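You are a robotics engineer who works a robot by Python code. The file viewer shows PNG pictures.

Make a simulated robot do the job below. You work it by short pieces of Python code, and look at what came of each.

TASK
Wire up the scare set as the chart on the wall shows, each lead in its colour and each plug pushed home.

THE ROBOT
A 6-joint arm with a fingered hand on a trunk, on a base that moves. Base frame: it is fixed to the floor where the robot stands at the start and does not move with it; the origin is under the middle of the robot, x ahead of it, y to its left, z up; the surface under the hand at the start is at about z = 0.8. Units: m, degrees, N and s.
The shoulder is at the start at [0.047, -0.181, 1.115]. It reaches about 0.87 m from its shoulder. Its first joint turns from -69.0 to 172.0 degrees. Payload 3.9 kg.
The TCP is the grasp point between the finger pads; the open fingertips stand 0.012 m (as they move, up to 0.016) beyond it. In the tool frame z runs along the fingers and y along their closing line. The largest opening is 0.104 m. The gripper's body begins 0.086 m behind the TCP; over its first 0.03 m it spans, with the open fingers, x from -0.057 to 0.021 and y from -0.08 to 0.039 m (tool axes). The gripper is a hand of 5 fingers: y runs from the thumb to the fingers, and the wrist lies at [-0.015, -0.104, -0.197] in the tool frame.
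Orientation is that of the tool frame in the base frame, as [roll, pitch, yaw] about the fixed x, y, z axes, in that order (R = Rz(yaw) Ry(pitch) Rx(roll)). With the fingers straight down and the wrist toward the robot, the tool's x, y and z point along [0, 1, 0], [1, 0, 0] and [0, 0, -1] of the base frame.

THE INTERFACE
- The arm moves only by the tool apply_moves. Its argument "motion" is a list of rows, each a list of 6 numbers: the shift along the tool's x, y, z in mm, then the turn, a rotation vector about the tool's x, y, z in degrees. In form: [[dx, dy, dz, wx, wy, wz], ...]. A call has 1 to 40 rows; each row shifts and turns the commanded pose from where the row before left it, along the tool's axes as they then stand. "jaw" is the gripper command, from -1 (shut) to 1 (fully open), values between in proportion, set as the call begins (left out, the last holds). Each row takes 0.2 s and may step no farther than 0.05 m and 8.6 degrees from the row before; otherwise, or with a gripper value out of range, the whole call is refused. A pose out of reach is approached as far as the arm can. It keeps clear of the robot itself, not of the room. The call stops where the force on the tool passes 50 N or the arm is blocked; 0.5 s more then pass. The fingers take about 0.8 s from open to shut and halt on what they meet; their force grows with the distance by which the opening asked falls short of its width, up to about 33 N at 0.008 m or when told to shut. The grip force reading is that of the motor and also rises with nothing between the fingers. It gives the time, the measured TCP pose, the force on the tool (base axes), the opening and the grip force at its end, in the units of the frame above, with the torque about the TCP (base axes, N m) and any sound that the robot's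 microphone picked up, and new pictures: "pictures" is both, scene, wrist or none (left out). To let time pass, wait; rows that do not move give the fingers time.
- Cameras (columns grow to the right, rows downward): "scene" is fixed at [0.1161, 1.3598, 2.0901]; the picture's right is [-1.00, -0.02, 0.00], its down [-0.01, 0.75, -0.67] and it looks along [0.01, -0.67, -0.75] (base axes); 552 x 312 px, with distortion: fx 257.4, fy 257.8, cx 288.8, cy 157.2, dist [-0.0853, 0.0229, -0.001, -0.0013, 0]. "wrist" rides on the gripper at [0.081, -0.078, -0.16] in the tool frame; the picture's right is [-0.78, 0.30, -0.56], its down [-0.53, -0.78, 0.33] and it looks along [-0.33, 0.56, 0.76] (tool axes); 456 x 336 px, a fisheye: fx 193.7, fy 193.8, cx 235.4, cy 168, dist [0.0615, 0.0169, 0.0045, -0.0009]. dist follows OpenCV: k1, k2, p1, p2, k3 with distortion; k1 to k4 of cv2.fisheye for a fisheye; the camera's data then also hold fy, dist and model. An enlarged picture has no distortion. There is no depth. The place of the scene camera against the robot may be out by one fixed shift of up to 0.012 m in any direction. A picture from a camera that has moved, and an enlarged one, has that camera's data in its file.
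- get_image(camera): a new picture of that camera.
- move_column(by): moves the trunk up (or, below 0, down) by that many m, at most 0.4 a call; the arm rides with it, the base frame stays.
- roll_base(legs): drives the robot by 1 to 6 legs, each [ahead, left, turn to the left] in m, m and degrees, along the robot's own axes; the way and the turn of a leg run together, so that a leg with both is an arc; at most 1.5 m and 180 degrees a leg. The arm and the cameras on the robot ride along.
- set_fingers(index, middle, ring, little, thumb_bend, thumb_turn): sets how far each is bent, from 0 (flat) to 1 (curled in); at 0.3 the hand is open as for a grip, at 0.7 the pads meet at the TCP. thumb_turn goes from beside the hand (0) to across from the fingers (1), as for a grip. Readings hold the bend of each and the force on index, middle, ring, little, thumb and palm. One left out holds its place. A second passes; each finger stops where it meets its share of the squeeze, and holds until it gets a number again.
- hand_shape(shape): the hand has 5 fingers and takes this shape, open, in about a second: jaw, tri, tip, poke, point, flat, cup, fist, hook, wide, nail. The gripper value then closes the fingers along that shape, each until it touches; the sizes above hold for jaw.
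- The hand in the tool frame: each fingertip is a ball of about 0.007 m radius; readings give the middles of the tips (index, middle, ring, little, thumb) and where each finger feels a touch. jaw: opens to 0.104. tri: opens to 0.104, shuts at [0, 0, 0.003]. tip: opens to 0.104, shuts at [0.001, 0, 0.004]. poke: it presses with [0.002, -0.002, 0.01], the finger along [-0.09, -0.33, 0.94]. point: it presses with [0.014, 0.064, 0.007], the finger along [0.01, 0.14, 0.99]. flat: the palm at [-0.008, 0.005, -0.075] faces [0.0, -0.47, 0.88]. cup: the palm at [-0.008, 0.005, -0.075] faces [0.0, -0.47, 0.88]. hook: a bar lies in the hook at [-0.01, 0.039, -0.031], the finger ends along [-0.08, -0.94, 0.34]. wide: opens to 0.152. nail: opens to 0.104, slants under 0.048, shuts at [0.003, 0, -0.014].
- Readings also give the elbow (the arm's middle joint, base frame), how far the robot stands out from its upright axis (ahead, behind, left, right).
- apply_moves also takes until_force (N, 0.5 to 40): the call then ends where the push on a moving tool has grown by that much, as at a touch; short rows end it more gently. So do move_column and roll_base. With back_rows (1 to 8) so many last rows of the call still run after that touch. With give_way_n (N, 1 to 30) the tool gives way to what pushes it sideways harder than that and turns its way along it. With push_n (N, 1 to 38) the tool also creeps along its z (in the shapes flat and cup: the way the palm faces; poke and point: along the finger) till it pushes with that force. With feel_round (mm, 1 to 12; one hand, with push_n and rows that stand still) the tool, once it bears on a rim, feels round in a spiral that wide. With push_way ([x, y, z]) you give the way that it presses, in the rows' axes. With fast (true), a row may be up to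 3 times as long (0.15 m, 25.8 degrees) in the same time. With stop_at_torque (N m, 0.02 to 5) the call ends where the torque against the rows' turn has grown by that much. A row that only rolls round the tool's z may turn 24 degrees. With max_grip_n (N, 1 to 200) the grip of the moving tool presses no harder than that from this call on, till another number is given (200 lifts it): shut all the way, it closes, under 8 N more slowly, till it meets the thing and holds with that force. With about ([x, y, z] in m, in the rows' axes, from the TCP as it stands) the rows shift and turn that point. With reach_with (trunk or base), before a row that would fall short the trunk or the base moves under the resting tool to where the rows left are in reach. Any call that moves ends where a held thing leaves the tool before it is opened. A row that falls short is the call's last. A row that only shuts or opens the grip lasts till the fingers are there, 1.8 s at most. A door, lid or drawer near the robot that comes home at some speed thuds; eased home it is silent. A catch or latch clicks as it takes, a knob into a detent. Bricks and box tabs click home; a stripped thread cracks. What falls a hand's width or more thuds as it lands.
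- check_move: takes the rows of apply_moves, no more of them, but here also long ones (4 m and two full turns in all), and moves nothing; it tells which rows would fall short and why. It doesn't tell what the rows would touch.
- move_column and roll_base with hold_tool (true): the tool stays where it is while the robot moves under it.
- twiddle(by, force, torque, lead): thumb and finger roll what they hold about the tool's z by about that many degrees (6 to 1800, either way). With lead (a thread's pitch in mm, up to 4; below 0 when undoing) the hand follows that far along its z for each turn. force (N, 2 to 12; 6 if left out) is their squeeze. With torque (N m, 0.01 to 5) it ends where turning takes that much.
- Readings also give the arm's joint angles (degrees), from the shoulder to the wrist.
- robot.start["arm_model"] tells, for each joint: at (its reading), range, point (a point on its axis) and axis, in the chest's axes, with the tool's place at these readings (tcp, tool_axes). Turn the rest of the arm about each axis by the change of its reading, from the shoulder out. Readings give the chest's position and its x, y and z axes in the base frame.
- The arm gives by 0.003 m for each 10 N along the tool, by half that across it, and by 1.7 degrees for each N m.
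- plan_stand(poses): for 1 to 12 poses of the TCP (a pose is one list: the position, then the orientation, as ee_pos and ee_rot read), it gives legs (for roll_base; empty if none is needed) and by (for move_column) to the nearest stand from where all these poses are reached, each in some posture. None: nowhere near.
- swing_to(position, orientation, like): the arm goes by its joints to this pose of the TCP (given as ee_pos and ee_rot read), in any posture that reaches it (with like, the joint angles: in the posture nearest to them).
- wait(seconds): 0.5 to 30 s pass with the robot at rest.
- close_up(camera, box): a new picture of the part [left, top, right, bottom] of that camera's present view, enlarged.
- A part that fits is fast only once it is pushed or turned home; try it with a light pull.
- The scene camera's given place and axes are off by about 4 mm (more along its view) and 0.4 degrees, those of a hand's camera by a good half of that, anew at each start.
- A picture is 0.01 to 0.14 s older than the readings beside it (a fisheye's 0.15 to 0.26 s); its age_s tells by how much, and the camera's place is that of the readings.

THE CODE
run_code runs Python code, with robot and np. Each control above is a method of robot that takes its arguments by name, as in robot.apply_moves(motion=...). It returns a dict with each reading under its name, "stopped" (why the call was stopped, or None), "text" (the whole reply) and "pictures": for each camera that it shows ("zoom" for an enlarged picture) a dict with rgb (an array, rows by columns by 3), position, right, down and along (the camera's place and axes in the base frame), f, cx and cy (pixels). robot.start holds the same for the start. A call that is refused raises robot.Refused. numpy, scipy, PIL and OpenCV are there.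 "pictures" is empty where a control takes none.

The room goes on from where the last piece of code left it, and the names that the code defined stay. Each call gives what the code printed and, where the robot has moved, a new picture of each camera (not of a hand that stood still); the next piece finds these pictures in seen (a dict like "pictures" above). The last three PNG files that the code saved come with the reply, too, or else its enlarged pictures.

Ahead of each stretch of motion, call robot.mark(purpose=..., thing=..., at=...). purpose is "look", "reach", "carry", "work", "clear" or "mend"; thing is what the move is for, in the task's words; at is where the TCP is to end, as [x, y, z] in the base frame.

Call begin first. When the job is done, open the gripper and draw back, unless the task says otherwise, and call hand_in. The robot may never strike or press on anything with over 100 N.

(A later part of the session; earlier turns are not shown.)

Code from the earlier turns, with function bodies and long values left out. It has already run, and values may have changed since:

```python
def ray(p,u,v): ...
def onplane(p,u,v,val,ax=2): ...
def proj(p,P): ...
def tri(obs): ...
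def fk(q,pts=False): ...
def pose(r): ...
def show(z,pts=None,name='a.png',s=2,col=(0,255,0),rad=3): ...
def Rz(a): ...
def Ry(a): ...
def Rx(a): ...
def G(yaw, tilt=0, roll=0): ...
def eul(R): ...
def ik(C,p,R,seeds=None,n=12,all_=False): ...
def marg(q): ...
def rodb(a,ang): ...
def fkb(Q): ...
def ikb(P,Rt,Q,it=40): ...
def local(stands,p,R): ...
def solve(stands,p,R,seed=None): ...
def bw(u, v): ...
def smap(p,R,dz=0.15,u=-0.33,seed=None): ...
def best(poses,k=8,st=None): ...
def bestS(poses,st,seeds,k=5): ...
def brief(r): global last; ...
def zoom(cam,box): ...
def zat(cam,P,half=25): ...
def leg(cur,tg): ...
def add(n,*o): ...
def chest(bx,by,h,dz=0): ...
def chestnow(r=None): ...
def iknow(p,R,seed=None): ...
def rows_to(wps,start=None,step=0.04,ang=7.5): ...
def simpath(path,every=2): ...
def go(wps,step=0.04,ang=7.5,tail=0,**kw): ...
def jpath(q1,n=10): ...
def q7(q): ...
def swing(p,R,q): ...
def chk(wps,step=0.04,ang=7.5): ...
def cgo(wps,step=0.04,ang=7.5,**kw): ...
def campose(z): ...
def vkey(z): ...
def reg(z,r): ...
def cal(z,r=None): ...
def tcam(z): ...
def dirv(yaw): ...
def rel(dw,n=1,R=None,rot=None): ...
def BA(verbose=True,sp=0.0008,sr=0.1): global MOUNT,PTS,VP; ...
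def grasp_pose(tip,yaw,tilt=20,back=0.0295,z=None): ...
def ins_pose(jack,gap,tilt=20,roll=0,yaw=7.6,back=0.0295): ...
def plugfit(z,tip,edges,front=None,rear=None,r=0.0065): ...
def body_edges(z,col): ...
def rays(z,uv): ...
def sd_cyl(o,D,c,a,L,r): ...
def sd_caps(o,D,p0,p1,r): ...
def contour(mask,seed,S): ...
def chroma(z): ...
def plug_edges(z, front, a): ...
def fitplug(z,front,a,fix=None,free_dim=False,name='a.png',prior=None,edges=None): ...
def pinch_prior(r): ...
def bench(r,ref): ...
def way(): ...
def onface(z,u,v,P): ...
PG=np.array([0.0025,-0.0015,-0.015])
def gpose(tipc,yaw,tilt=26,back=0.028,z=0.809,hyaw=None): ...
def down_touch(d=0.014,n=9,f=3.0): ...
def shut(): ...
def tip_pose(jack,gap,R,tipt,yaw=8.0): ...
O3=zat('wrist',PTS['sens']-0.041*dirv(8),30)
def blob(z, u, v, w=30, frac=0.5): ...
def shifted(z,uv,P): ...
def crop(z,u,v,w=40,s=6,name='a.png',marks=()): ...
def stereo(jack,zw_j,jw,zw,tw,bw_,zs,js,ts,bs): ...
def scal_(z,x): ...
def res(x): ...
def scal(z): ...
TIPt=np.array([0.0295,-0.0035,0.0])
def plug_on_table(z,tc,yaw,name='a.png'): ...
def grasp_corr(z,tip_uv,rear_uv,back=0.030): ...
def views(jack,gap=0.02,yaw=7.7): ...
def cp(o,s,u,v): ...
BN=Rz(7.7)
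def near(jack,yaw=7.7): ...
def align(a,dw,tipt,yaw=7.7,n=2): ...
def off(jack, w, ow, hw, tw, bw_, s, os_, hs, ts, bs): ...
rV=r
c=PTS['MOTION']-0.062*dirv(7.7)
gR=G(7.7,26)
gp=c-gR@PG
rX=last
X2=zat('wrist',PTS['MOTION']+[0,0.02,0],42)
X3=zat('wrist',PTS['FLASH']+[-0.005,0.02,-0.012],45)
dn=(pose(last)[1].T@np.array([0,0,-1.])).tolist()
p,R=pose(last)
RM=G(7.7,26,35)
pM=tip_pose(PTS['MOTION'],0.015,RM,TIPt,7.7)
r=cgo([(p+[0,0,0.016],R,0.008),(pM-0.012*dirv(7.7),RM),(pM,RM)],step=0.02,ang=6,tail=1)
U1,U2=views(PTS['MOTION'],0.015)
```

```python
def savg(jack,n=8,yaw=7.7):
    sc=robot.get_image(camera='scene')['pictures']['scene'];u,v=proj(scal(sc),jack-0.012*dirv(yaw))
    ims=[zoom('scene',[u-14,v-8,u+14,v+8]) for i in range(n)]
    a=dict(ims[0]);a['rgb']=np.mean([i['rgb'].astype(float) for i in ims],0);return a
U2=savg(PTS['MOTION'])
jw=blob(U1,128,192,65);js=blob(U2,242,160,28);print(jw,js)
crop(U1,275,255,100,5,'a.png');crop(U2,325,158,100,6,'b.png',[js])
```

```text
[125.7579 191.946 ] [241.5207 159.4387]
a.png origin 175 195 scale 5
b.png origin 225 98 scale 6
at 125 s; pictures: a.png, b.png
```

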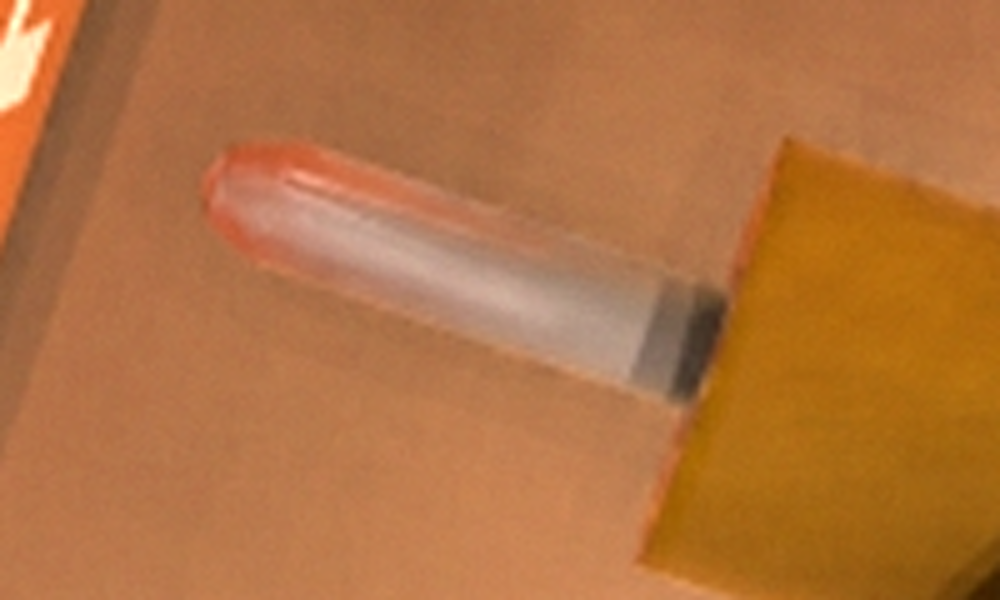

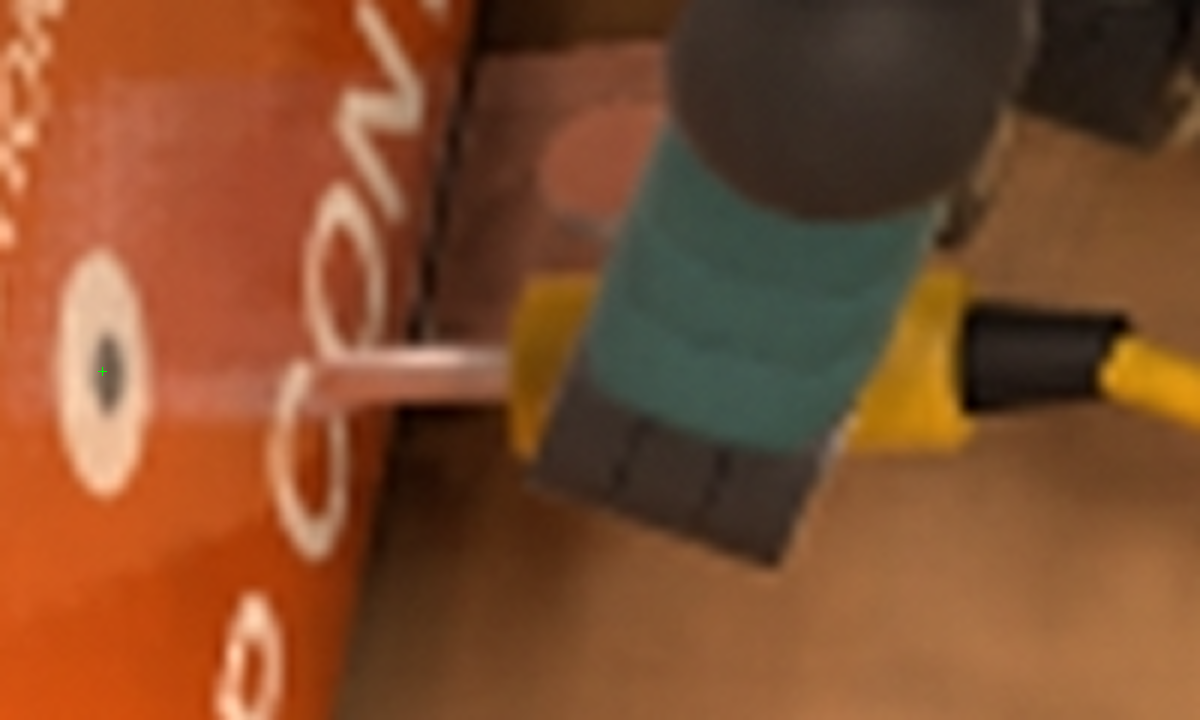

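```python
Jk,T,a=stereo(PTS['MOTION'],U1,jw,U1,cp((175,195),5,203,185),cp((175,195),5,711,349),scal(U2),js,cp((225,98),6,305,379),cp((225,98),6,965,361))
print(np.diff(proj(scal(U2),[Jk,Jk-0.03*dirv(7.7)]),axis=0),np.diff(proj(cal(U1),[Jk,Jk-0.03*dirv(7.7)]),axis=0))
def sizedepth(z,c1,c2,dia=0.012):
    o,d1=ray(tcam(z),*c1);_,d2=ray(tcam(z),*c2);L=dia/2/np.tan(np.arccos(d1@d2)/2);m=(d1+d2)/np.linalg.norm(d1+d2);return o+m*L
print(sizedepth(U1,cp((175,195),5,786,137),cp((175,195),5,637,562)),sizedepth(O3,(217,185),(184.4,274)))
```

```text
jack-tip (bench, mm) [12.74 -1.17  1.38] res [0.0002, 0.0002] axis yaw,pitch 8.0 7.3
tip in tool [ 0.0304 -0.0038 -0.0001] axis in tool [ 0.9342 -0.0813  0.3475]
[[76.994  -7.1063]] [[216.3067  76.9399]]
[ 0.016  -0.0009 -0.0013] [ 0.0126 -0.002  -0.0043]
at 125 s; pictures: none, as the robot has not moved
```

```python
a_half=(a*0.45+dirv(7.7)*0.55);a_half/=np.linalg.norm(a_half)
r=align(a_half,BN@[0.0095,-0.00117,0.0014],[0.0304,-0.0038,-0.0001],n=3);rV=r
def near(jack,yaw=7.7):
    w=zat('wrist',jack-0.010*dirv(yaw),27);s=savg(jack,8,yaw)
    u,v=proj(cal(w),jack);crop(w,u+65,v+20,100,5,'a.png');u,v=proj(scal(s),jack);crop(s,u+50,v,75,8,'b.png');return w,s
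V1,V2=near(PTS['MOTION'])
```

```text
stop None | t 126.5 pos [0.7305, 0.6023, 0.8373] rot [-142.7, -17.8, -7.9] F [-0.5, 0.4, 0.1] T [-0.01, -0.04, 0.02] open 0.0043 grip 8.8
   q [54.3, 34.7, 0.0, 53.2, 22.5, -87.7, 92.5] base [0.0019, 0.9724, 15.3] ff [7.9, 0.1, 0.1, 0.1, 7.7, 0.1] trunk [-0.258, 0.199]
    ['touch: [[0.0059, 0.0034, -0.0092], -, -, -, [0.0049, -0.0064, -0.0114]]', "joints allow a turn about the tool's z of: [10.0, -110.0]"]
a.png origin 90 161 scale 5
b.png origin 216 115 scale 8
at 127 s; pictures: scene, wrist, a.png, b.png
```

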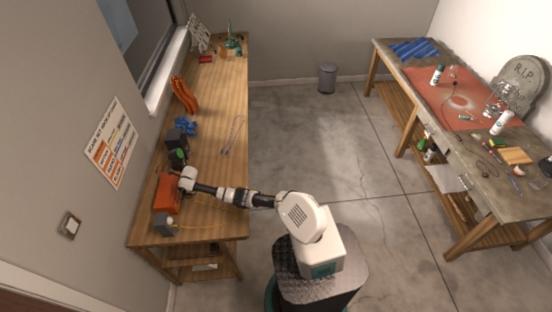

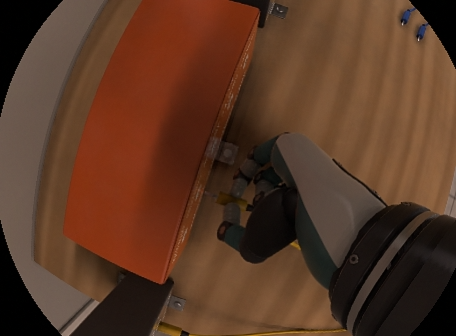

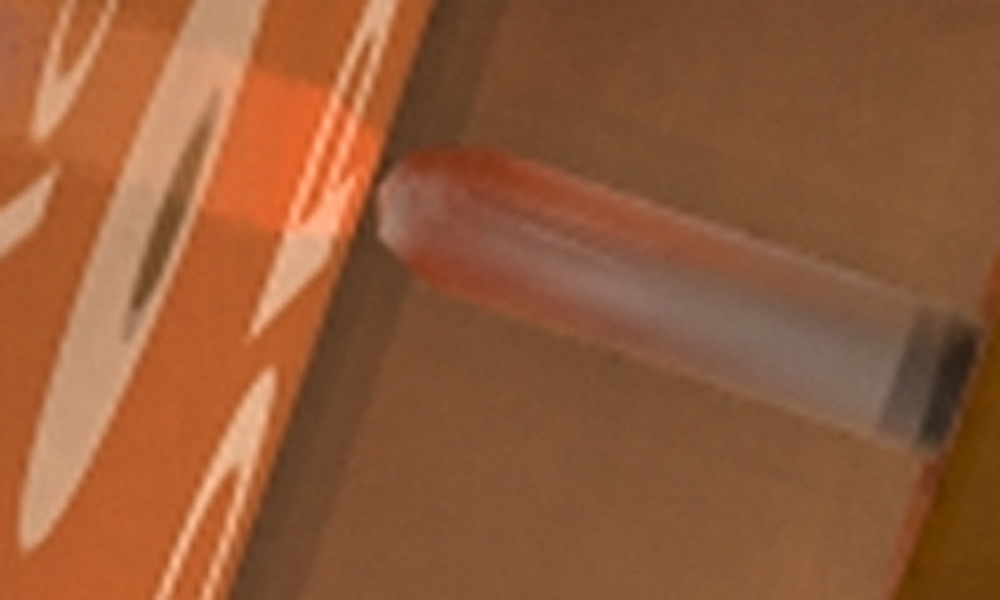

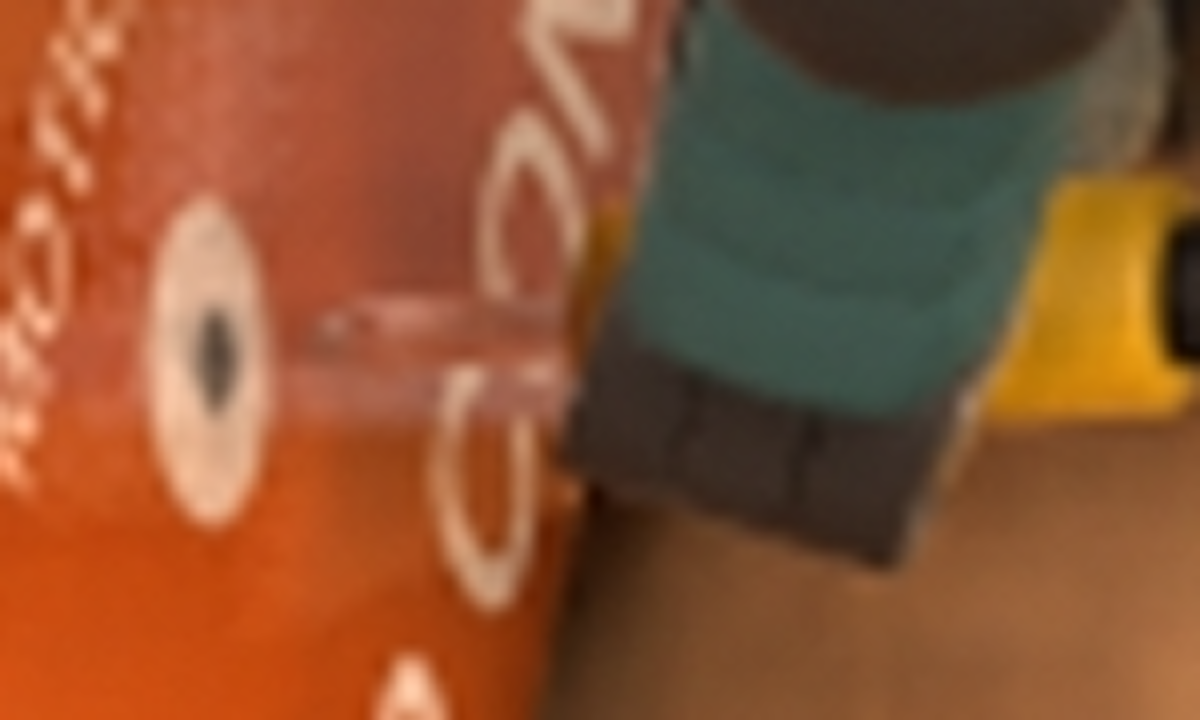

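```python
def off(jack,w,ow,hw,tw,bw_,s,os_,hs,ts,bs):
    return stereo(jack,w,cp(ow,5,*hw),w,cp(ow,5,*tw),cp(ow,5,*bw_),scal(s),cp(os_,8,*hs),cp(os_,8,*ts),cp(os_,8,*bs))
Jk,T,a=off(PTS['MOTION'],V1,(90,161),(173,215),(377,198),(960,388),V2,(216,115),(214,360),(305,336),(1100,297))
```

```text
jack-tip (bench, mm) [3.99 1.62 0.95] res [0.0001, 0.0001] axis yaw,pitch 7.8 4.6
tip in tool [ 0.0308 -0.0042 -0.0007] axis in tool [ 0.9381 -0.0837  0.336 ]
at 127 s; pictures: none, as the robot has not moved
```

```python
r=brief(robot.apply_moves(motion=rel(BN@[0.0015,0.0016,0.0008],1)+[[0]*6]));rV=r
V1,V2=near(PTS['MOTION'])
```

```text
stop None | t 127.2 pos [0.7319, 0.6038, 0.8389] rot [-142.8, -17.8, -8.0] F [0.3, -0.9, 0.4] T [0.01, 0.01, -0.01] open 0.0043 grip 9.1
   q [54.9, 34.3, 0.0, 52.5, 22.0, -87.6, 92.3] base [0.0019, 0.9724, 15.4] ff [8.1, 0.0, 0.0, 0.0, 7.9, 0.0] trunk [-0.258, 0.199]
    ['touch: [[0.0062, 0.0041, -0.0103], -, -, -, [0.0049, -0.007, -0.0115]]', "joints allow a turn about the tool's z of: [10.0, -110.0]"]
a.png origin 95 158 scale 5
b.png origin 216 115 scale 8
at 127 s; pictures: scene, wrist, a.png, b.png
```

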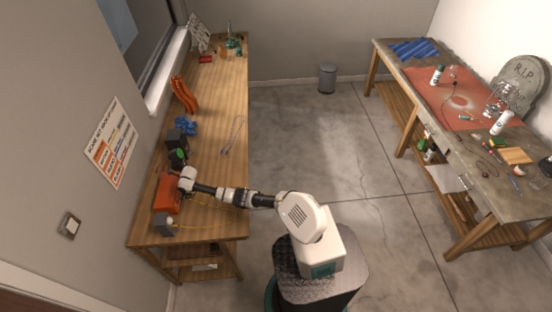

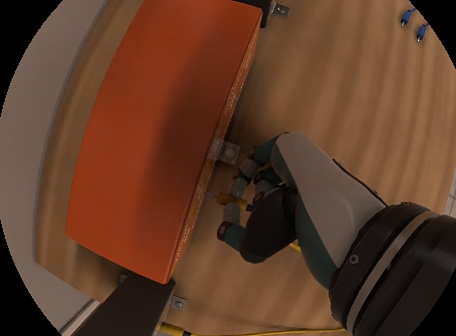

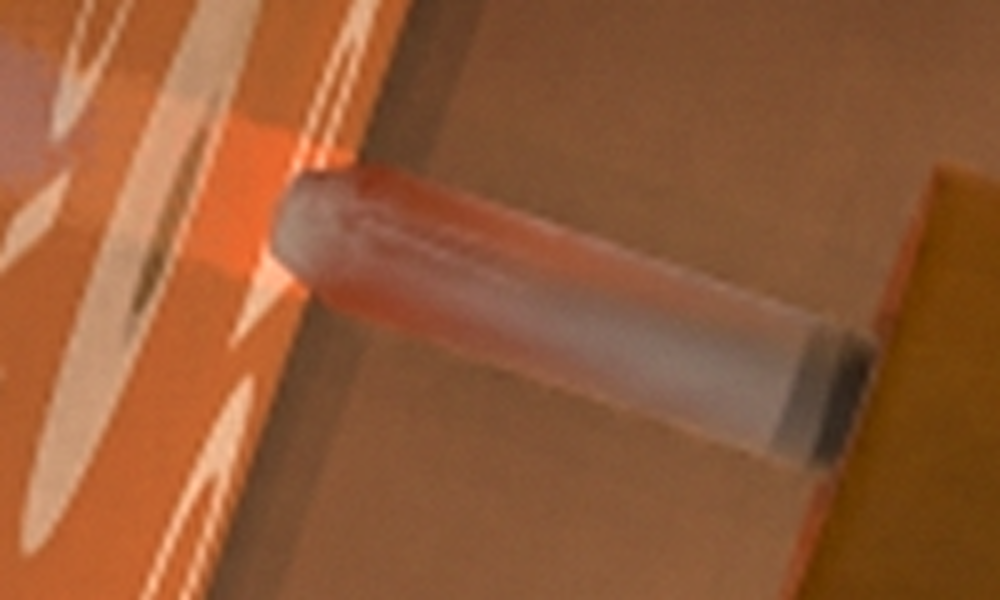

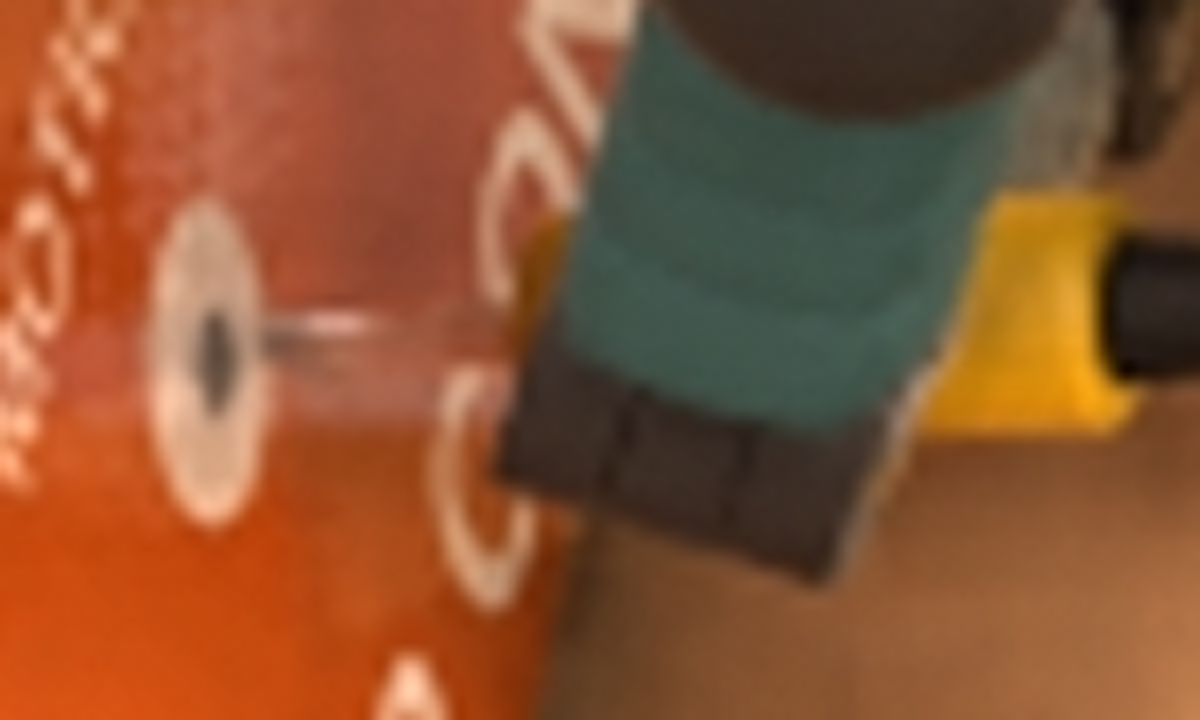

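```python
robot.mark(purpose='work',thing='yellow plug into MOTION jack',at=(np.array(last['ee_pos'])+BN@[0.016,0,0]).tolist())
r=brief(robot.apply_moves(motion=rel(BN@[0.0005,0.0006,0.0],1)+rel(BN@[0.004,0,0],3)+rel(BN@[0.007,0,0.0015],5),until_force=4));print(bench(r,rV),r['fingertips'])
V4=zat('wrist',PTS['MOTION']-0.014*dirv(7.7),32);V5=zat('scene',PTS['MOTION']+[0,-0.012,0.01],14)
```

```text
stop stopped in row 9: the force on the tool changed by as much as was asked; the commanded pose now lies on the row's line, as far along as the tool got | t 129.7 pos [0.7397, 0.6073, 0.8388] rot [-142.7, -17.9, -8.1] F [2.5, -0.3, 1.0] T [-0.03, 0.0, 0.03] open 0.0039 grip 15.0
   q [57.2, 33.3, 0.0, 49.1, 20.4, -86.2, 91.5] base [0.002, 0.9723, 15.4] ff [14.6, 0.1, 0.1, 0.1, 14.4, 0.0] trunk [-0.258, 0.199]
    ['touch: [[0.006, 0.0041, -0.0086], -, -, -, [0.0053, -0.0081, -0.0085]]', "joints allow a turn about the tool's z of: [10.0, -110.0]"]
(array([ 8.2,  2.4, -0.1]), array([ 2.4, -0.6,  1. ])) [[0.0054, 0.0077, -0.0122], [-0.0077, -0.0014, -0.059], [-0.0253, -0.0043, -0.0662], [-0.0369, -0.0051, -0.0709], [0.0046, -0.0122, -0.0152]]
at 130 s; pictures: scene, wrist, 358_zoom.png, 360_zoom.png
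```

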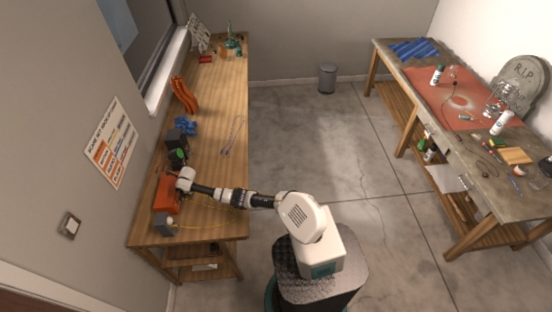

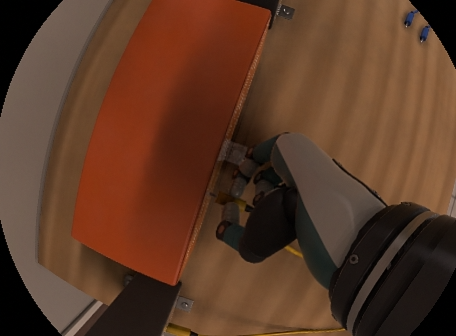

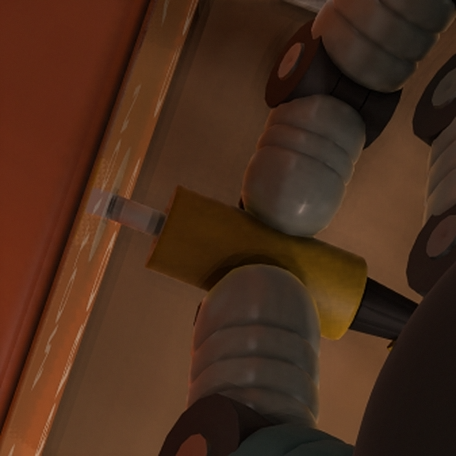

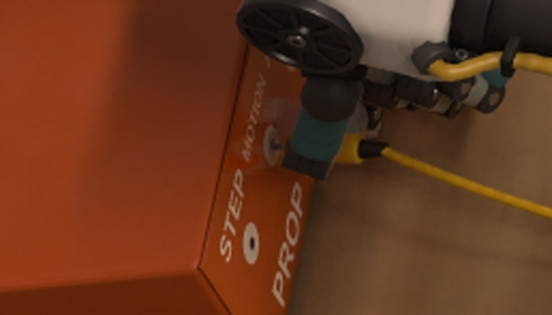

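```python
def regrip(deep=0.004,back=0.004,dy=0.0):
    R=pose(last)[1];ax=R.T@BN[:,0];nrm=np.array([-ax[2],0,ax[0]]);nrm/=np.linalg.norm(nrm)
    brief(robot.apply_moves(motion=[[0]*6],jaw=-0.68))
    brief(robot.apply_moves(motion=rel(R@(deep*nrm+[0,dy,0])-back*BN[:,0],1)))
    r=brief(robot.apply_moves(motion=[[0]*6]*2,jaw=-1,max_grip_n=200));print(r['fingertips']);return r
r=regrip(0.0042,0.003);rR=r
V6=zat('wrist',PTS['MOTION']-0.018*dirv(7.7),32)
```

```text
stop None | t 131.2 pos [0.7394, 0.6076, 0.8383] rot [-142.8, -17.8, -7.9] F [0.2, -0.6, -0.2] T [0.04, -0.02, 0.0] open 0.0177 grip 0.0
   q [57.1, 33.4, 0.0, 49.1, 20.5, -86.3, 91.4] base [0.0018, 0.9724, 15.4] ff [0.0, 0.0, 0.1, 0.1, 0.0, 0.0] trunk [-0.258, 0.199]
    ['mean force: [0.88, 0.02, 0.58]', "joints allow a turn about the tool's z of: [10.0, -110.0]"]
stop None | t 131.8 pos [0.7351, 0.6092, 0.8347] rot [-142.8, -17.8, -8.0] F [0.3, 0.5, -0.8] T [-0.01, -0.02, 0.0] open 0.017 grip 0.1
   q [55.1, 33.6, 0.0, 51.9, 21.3, -87.0, 92.5] base [0.0019, 0.9724, 15.4] ff [0.1, 0.0, 0.1, 0.1, 0.1, 0.1] trunk [-0.258, 0.199]
    ["joints allow a turn about the tool's z of: [10.0, -110.0]"]
stop None | t 132.9 pos [0.7354, 0.6095, 0.8346] rot [-142.8, -17.8, -7.9] F [-0.2, 0.6, 0.4] T [-0.02, 0.03, -0.02] open 0.0063 grip 32.6
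   q [55.1, 33.6, 0.0, 51.8, 21.3, -87.0, 92.4] base [0.0019, 0.9724, 15.4] ff [27.5, 0.1, 0.1, 0.0, 28.0, 0.0] trunk [-0.258, 0.199]
    ['mean force: [-0.09, 0.07, 0.4]', 'touch: [[0.0047, 0.0055, -0.0147], -, -, -, [0.0034, -0.0061, -0.017]]', "joints allow a turn about the tool's z of: [10.0, -110.0]"]
[[0.0034, 0.01, -0.0134], [-0.008, -0.0038, -0.0523], [-0.0253, -0.0072, -0.0602], [-0.037, -0.008, -0.0649], [0.0035, -0.0098, -0.0172]]
at 133 s; pictures: scene, wrist, 366_zoom.png
```

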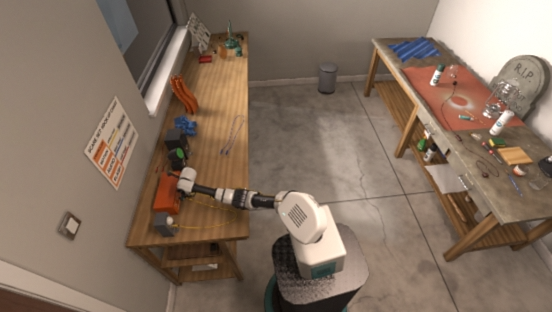

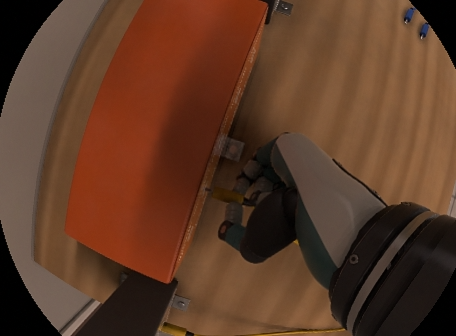

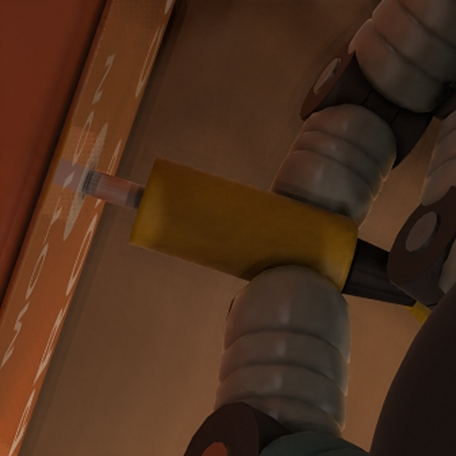

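```python
r=brief(robot.apply_moves(motion=rel(BN@[0.018,0,0],10),until_force=28));print(bench(r,rR),r['fingertips'])
V7=zat('wrist',PTS['MOTION']-0.014*dirv(7.7),32)
```

```text
stop None | t 135.2 pos [0.7437, 0.6089, 0.8348] rot [-142.8, -17.2, -8.4] F [-26.5, 0.5, -1.0] T [0.04, -0.3, -0.38] open 0.0057 grip 33.2
   q [61.3, 31.8, 0.0, 41.4, 17.7, -83.3, 90.1] base [0.0017, 0.9724, 15.3] ff [27.4, 0.0, 0.0, 0.0, 32.6, 0.1] trunk [-0.258, 0.199]
    ['touch: [[0.0029, 0.0063, -0.0155], -, -, -, [-0.0027, -0.0049, -0.0188]]', "joints allow a turn about the tool's z of: [0.0, -100.0]"]
(array([ 8.1, -1.7,  0.2]), array([-26.2,   4. ,  -1. ])) [[0.0034, 0.01, -0.0134], [-0.0081, -0.0016, -0.0593], [-0.025, -0.0047, -0.0651], [-0.0374, -0.0049, -0.0702], [-0.0028, -0.0086, -0.0187]]
at 135 s; pictures: scene, wrist, 370_zoom.png
```

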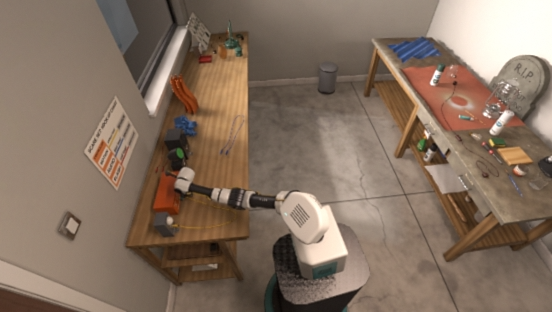

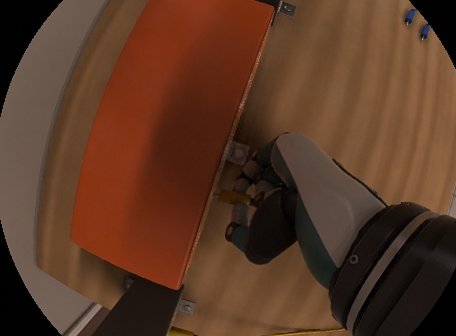

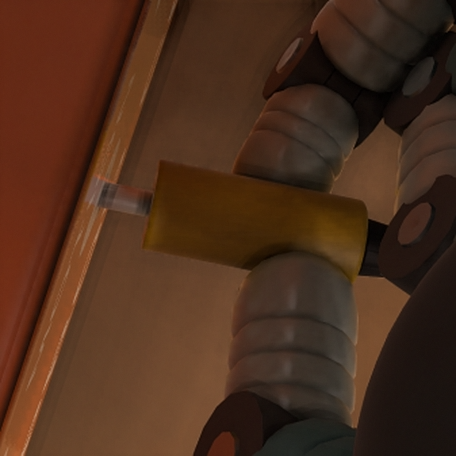

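```python
r=brief(robot.apply_moves(motion=rel(BN@[-0.0145,0,0],4)+[[0]*6]*2));print(bench(r,rR),r['fingertips'])
def tailviews(jack,yaw=7.7):
    w=zat('wrist',jack-0.024*dirv(yaw),34);s=savg(jack,4,yaw)
    line=np.array([jack-k*0.005*dirv(yaw) for k in range(0,11)])
    show(cal(w),line,'a.png',2,rad=2)
    u,v=proj(scal(s),jack-0.022*dirv(yaw));crop(s,u,v,90,7,'b.png',proj(scal(s),line));return w,s
V8,V9=tailviews(PTS['MOTION'])
```

```text
stop None | t 136.8 pos [0.7409, 0.6113, 0.8345] rot [-142.7, -17.7, -7.9] F [1.2, 2.4, 0.1] T [-0.01, 0.07, 0.03] open 0.005 grip 32.8
   q [56.7, 33.0, 0.0, 49.4, 20.4, -86.1, 91.8] base [0.0019, 0.9724, 15.4] ff [25.0, 0.5, 0.1, 0.1, 25.4, 0.0] trunk [-0.258, 0.199]
    ['mean force: [0.4, 2.17, 0.15]', 'touch: [[0.0042, 0.0059, -0.0154], [-0.011, 0.0041, -0.0299], -, -, [0.0028, -0.004, -0.0195]]', "joints allow a turn about the tool's z of: [10.0, -110.0]"]
(array([ 5.7,  1. , -0.1]), array([1.5, 2.2, 0.1])) [[0.0034, 0.01, -0.0134], [-0.0081, -0.0016, -0.0593], [-0.0245, -0.0049, -0.0661], [-0.0374, -0.0049, -0.0702], [0.0012, -0.0095, -0.019]]
b.png origin 208 101 scale 7
at 137 s; pictures: scene, wrist, a.png, b.png
```

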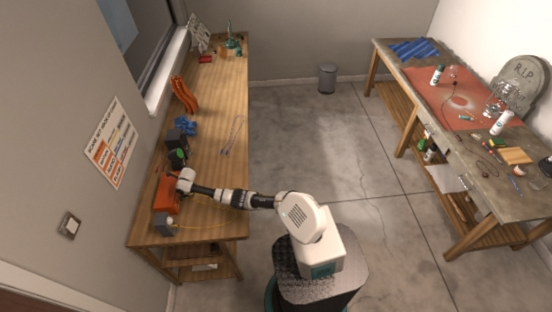

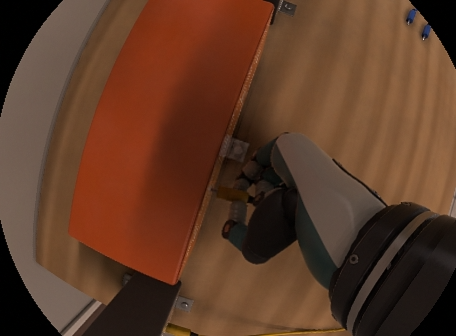

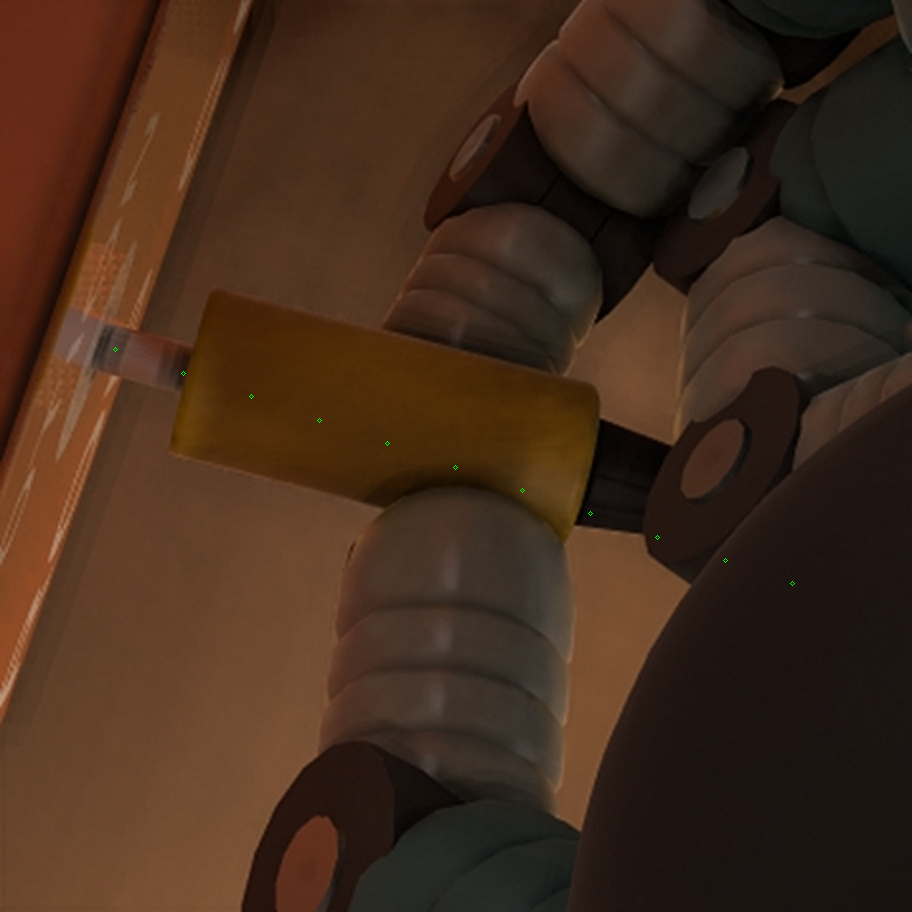

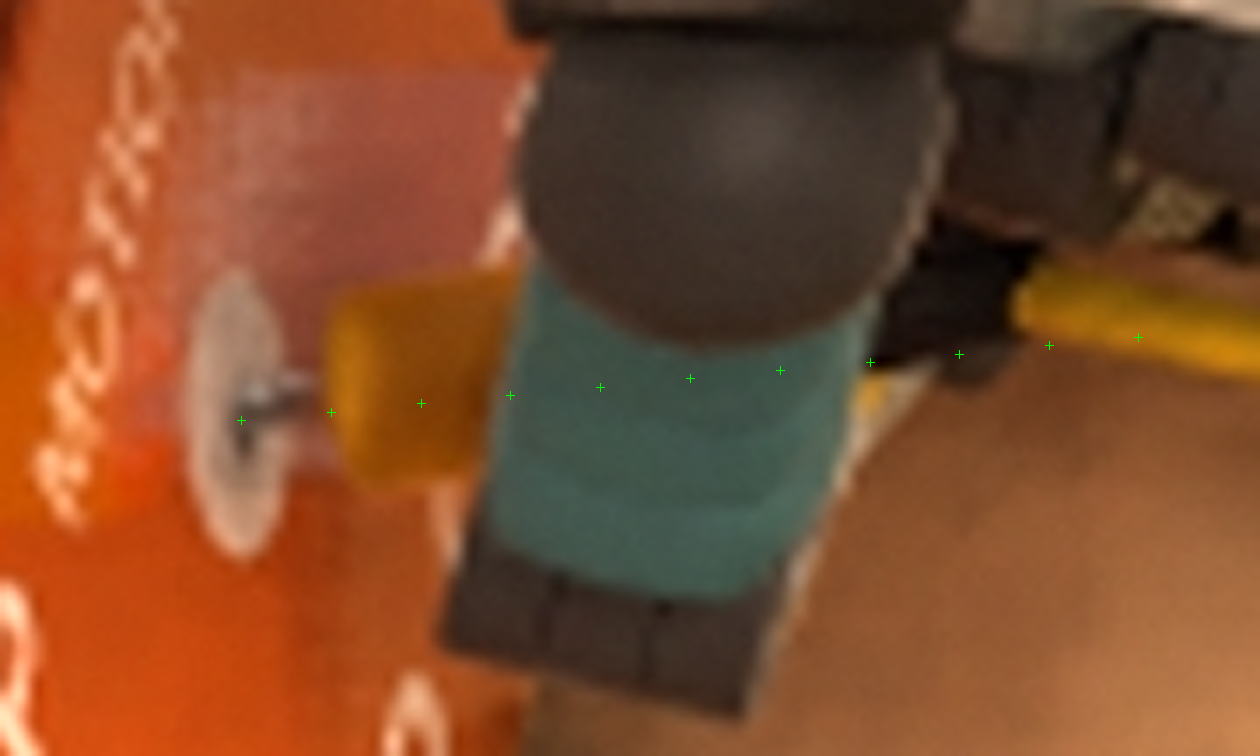

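```python
def twist(deg,dw):
    R=pose(last)[1];ax=R.T@BN[:,0];nrm=np.array([-ax[2],0,ax[0]]);nrm/=np.linalg.norm(nrm)
    ft=np.array(last['fingertips']);m=0.5*(ft[0]+ft[4]);s=R.T@np.array(dw)*1000
    return brief(robot.apply_moves(motion=[[*map(float,s/2),*map(float,nrm*deg/2)]]*2+[[0]*6]*2,about=[*map(float,m)]))
r=twist(6,BN@[0.001,0.003,0.0]);print(bench(r,rR),r['fingertips']);rR2=r
V8,V9=tailviews(PTS['MOTION'])
```

```text
stop None | t 138.7 pos [0.7388, 0.6127, 0.8355] rot [-143.8, -14.4, -12.5] F [0.8, -1.0, -0.6] T [0.01, 0.07, -0.05] open 0.0036 grip 33.8
   q [60.4, 31.2, 0.0, 44.7, 15.6, -88.1, 95.6] base [0.0019, 0.9724, 15.4] ff [28.2, 2.1, 0.0, 0.0, 26.3, 0.0] trunk [-0.258, 0.199]
    ['mean force: [-0.29, 0.0, -0.19]', 'touch: [[0.0036, 0.0063, -0.0155], [-0.011, 0.006, -0.0302], -, -, [0.0009, -0.0034, -0.0195]]', "joints allow a turn about the tool's z of: [10.0, -120.0]"]
(array([3.8, 2.7, 0.9]), array([ 0.7, -1.1, -0.6])) [[0.0039, 0.0079, -0.0124], [-0.0081, -0.0016, -0.0593], [-0.0244, -0.0046, -0.066], [-0.0374, -0.0049, -0.0702], [-0.0015, -0.0075, -0.0191]]
b.png origin 208 101 scale 7
at 139 s; pictures: scene, wrist, a.png, b.png
```

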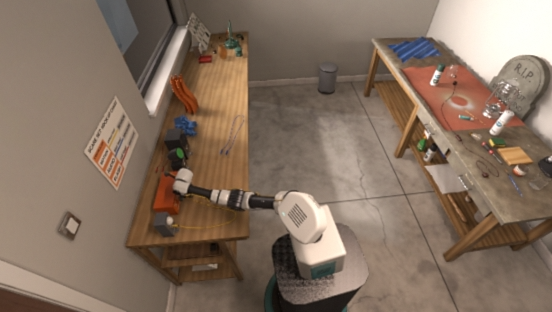

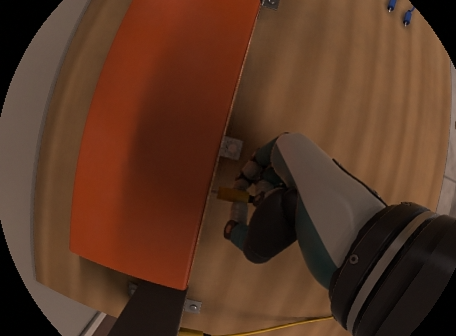

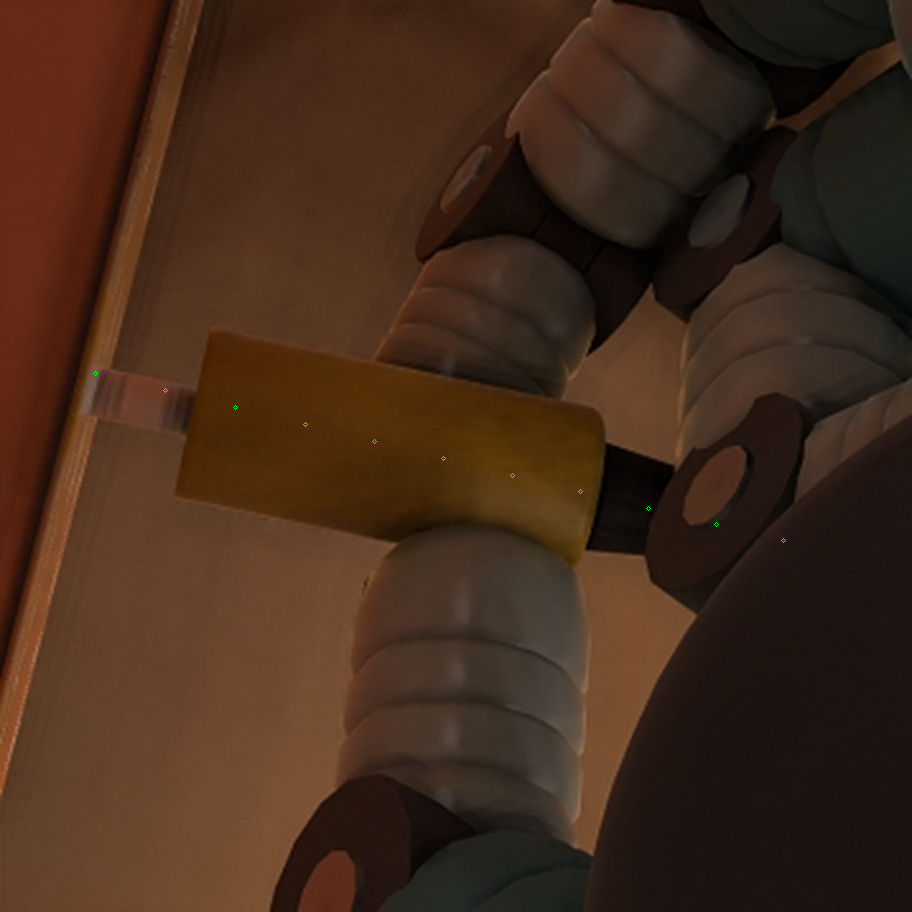

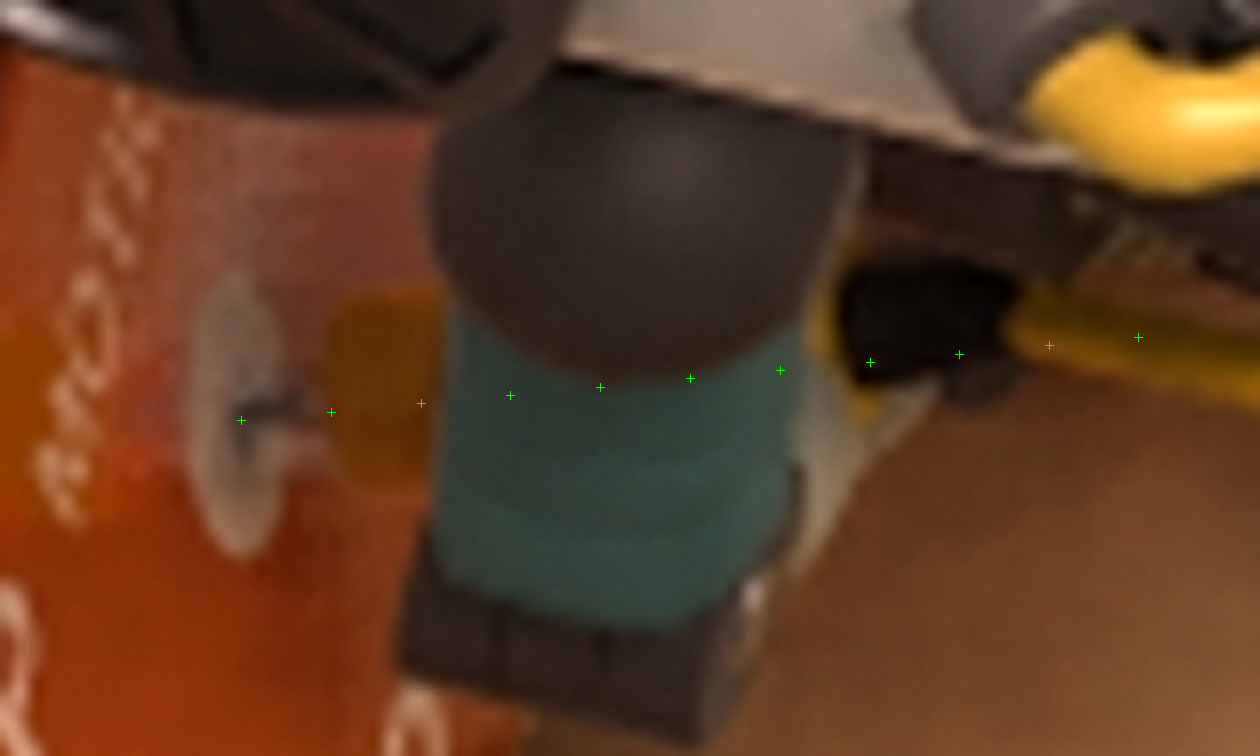

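```python
r=regrip(-0.0025,-0.001);rR=r
V8,V9=tailviews(PTS['MOTION'])
```

```text
stop None | t 140.8 pos [0.7397, 0.6112, 0.8371] rot [-143.9, -14.6, -12.3] F [0.3, 0.3, 1.4] T [-0.02, 0.0, 0.01] open 0.0172 grip 0.1
   q [60.2, 31.2, 0.0, 45.0, 15.7, -88.1, 95.6] base [0.0019, 0.9724, 15.3] ff [0.0, 1.7, 0.0, 0.1, 0.0, 0.0] trunk [-0.258, 0.199]
    ['mean force: [-0.24, -0.54, -0.09]', 'touch: [-, [-0.013, 0.0054, -0.0246], -, -, -]', "joints allow a turn about the tool's z of: [10.0, -120.0]"]
stop None | t 141.3 pos [0.74, 0.6119, 0.8367] rot [-143.9, -14.5, -12.3] F [0.0, -0.5, 0.4] T [-0.02, 0.01, 0.01] open 0.0172 grip 0.0
   q [60.7, 31.2, 0.0, 44.3, 15.6, -87.9, 95.3] base [0.0019, 0.9724, 15.4] ff [0.0, 0.9, 0.0, 0.0, 0.0, 0.1] trunk [-0.258, 0.199]
    ['touch: [-, [-0.0114, 0.0056, -0.023], -, -, -]', "joints allow a turn about the tool's z of: [10.0, -120.0]"]
stop None | t 142.9 pos [0.7405, 0.6116, 0.8367] rot [-143.9, -14.6, -12.3] F [0.2, 0.6, 0.0] T [-0.01, -0.01, 0.01] open 0.0062 grip 32.9
   q [60.7, 31.2, 0.0, 44.3, 15.6, -87.8, 95.4] base [0.0019, 0.9724, 15.4] ff [28.8, 0.0, 0.1, 0.1, 28.8, 0.0] trunk [-0.258, 0.199]
    ['mean force: [-0.03, -0.13, 0.07]', 'touch: [[0.0027, 0.0065, -0.015], -, -, -, [0.0029, -0.0066, -0.0167]]', "joints allow a turn about the tool's z of: [10.0, -120.0]"]
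[[0.0042, 0.0083, -0.0134], [-0.0089, -0.0043, -0.0561], [-0.025, -0.0073, -0.0619], [-0.0357, -0.0066, -0.0674], [0.0033, -0.0092, -0.0159]]
b.png origin 208 101 scale 7
at 143 s; pictures: scene, wrist, a.png, b.png
```

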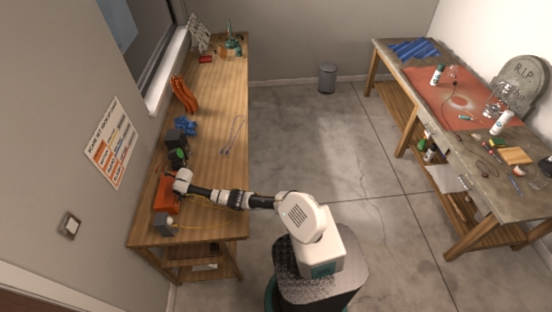

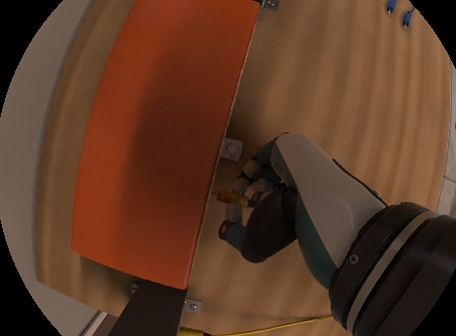

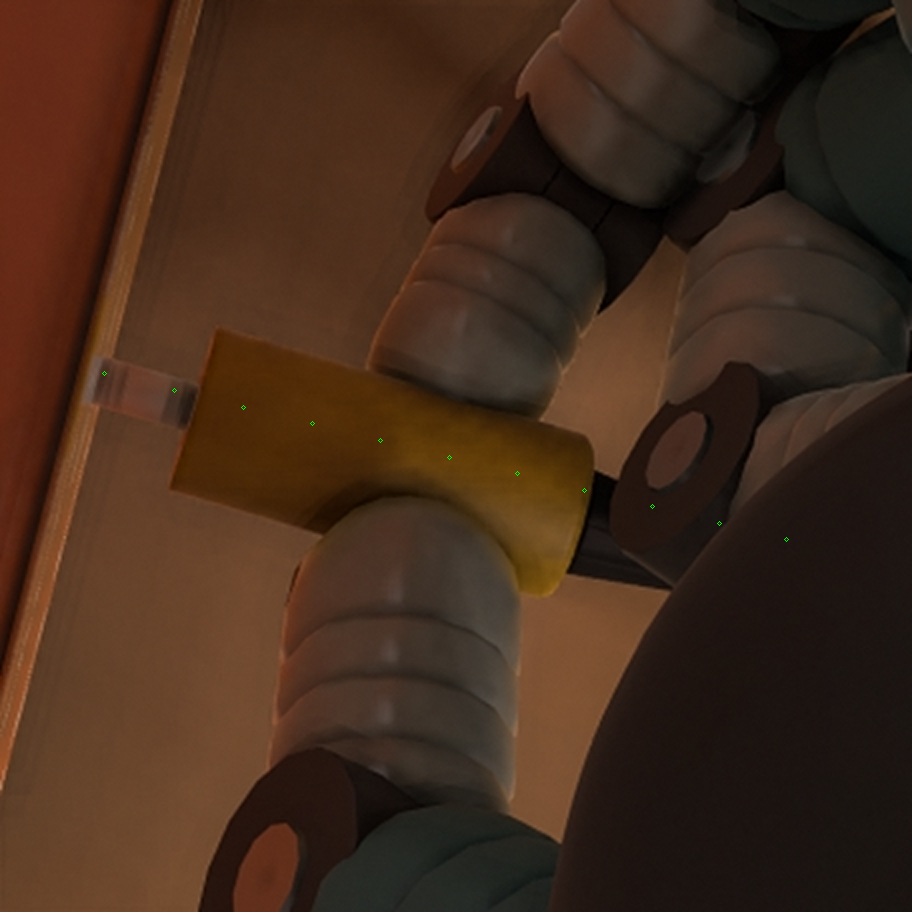

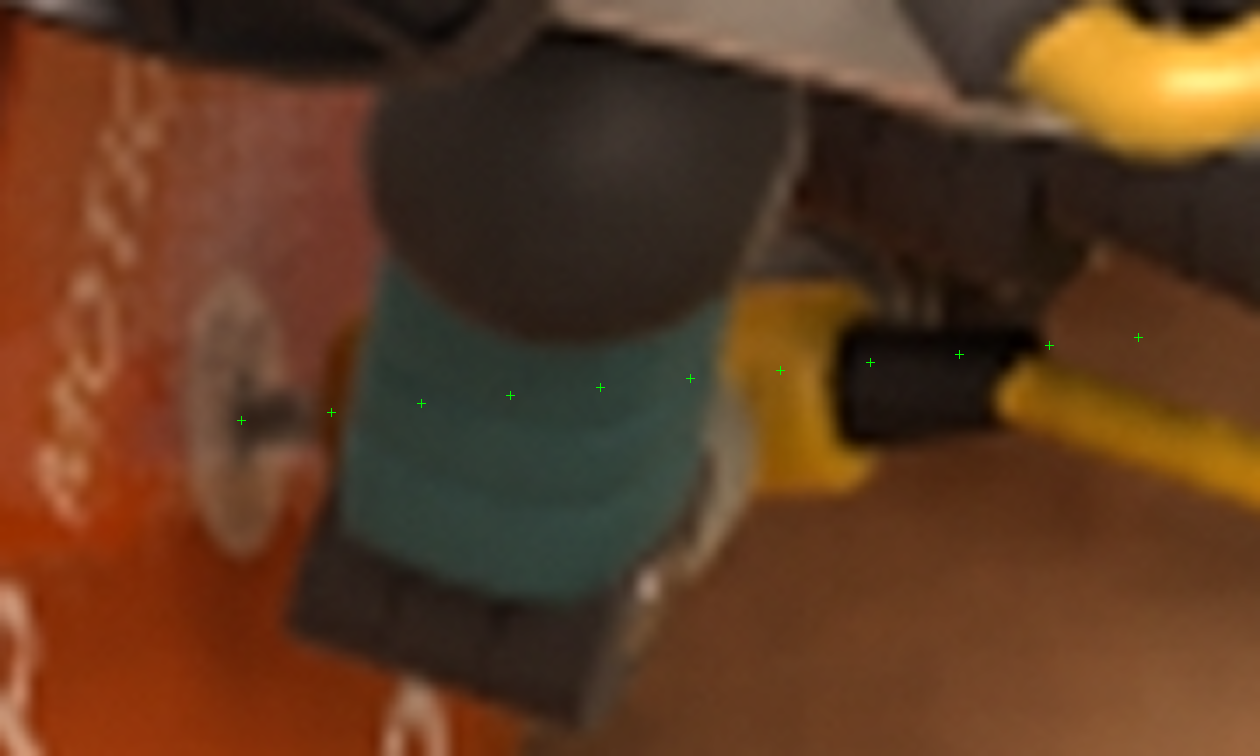

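```python
r=brief(robot.apply_moves(motion=rel(BN@[0.011,0,0],7),until_force=24));print(bench(r,rR),r['fingertips'])
V8,V9=tailviews(PTS['MOTION'])
```

```text
stop None | t 144.6 pos [0.7467, 0.6089, 0.8375] rot [-143.9, -14.3, -12.8] F [-16.7, 0.8, 0.8] T [0.02, -0.18, -0.15] open 0.0059 grip 32.7
   q [65.9, 30.2, 0.0, 34.9, 12.8, -83.8, 93.6] base [0.0017, 0.9724, 15.3] ff [27.3, 0.1, 0.0, 0.0, 31.8, 0.0] trunk [-0.258, 0.199]
    ['touch: [[0.0034, 0.0058, -0.0145], -, -, -, [0.0003, -0.0057, -0.0163]]', "joints allow a turn about the tool's z of: [0.0, -110.0]"]
(array([ 5.8, -3.5,  0.8]), array([-16.4,   3. ,   0.8])) [[0.0042, 0.0083, -0.0134], [-0.0091, -0.0037, -0.0591], [-0.0247, -0.0044, -0.0665], [-0.0376, -0.0043, -0.0701], [-0.0009, -0.0103, -0.0167]]
b.png origin 208 101 scale 7
at 145 s; pictures: scene, wrist, a.png, b.png
```

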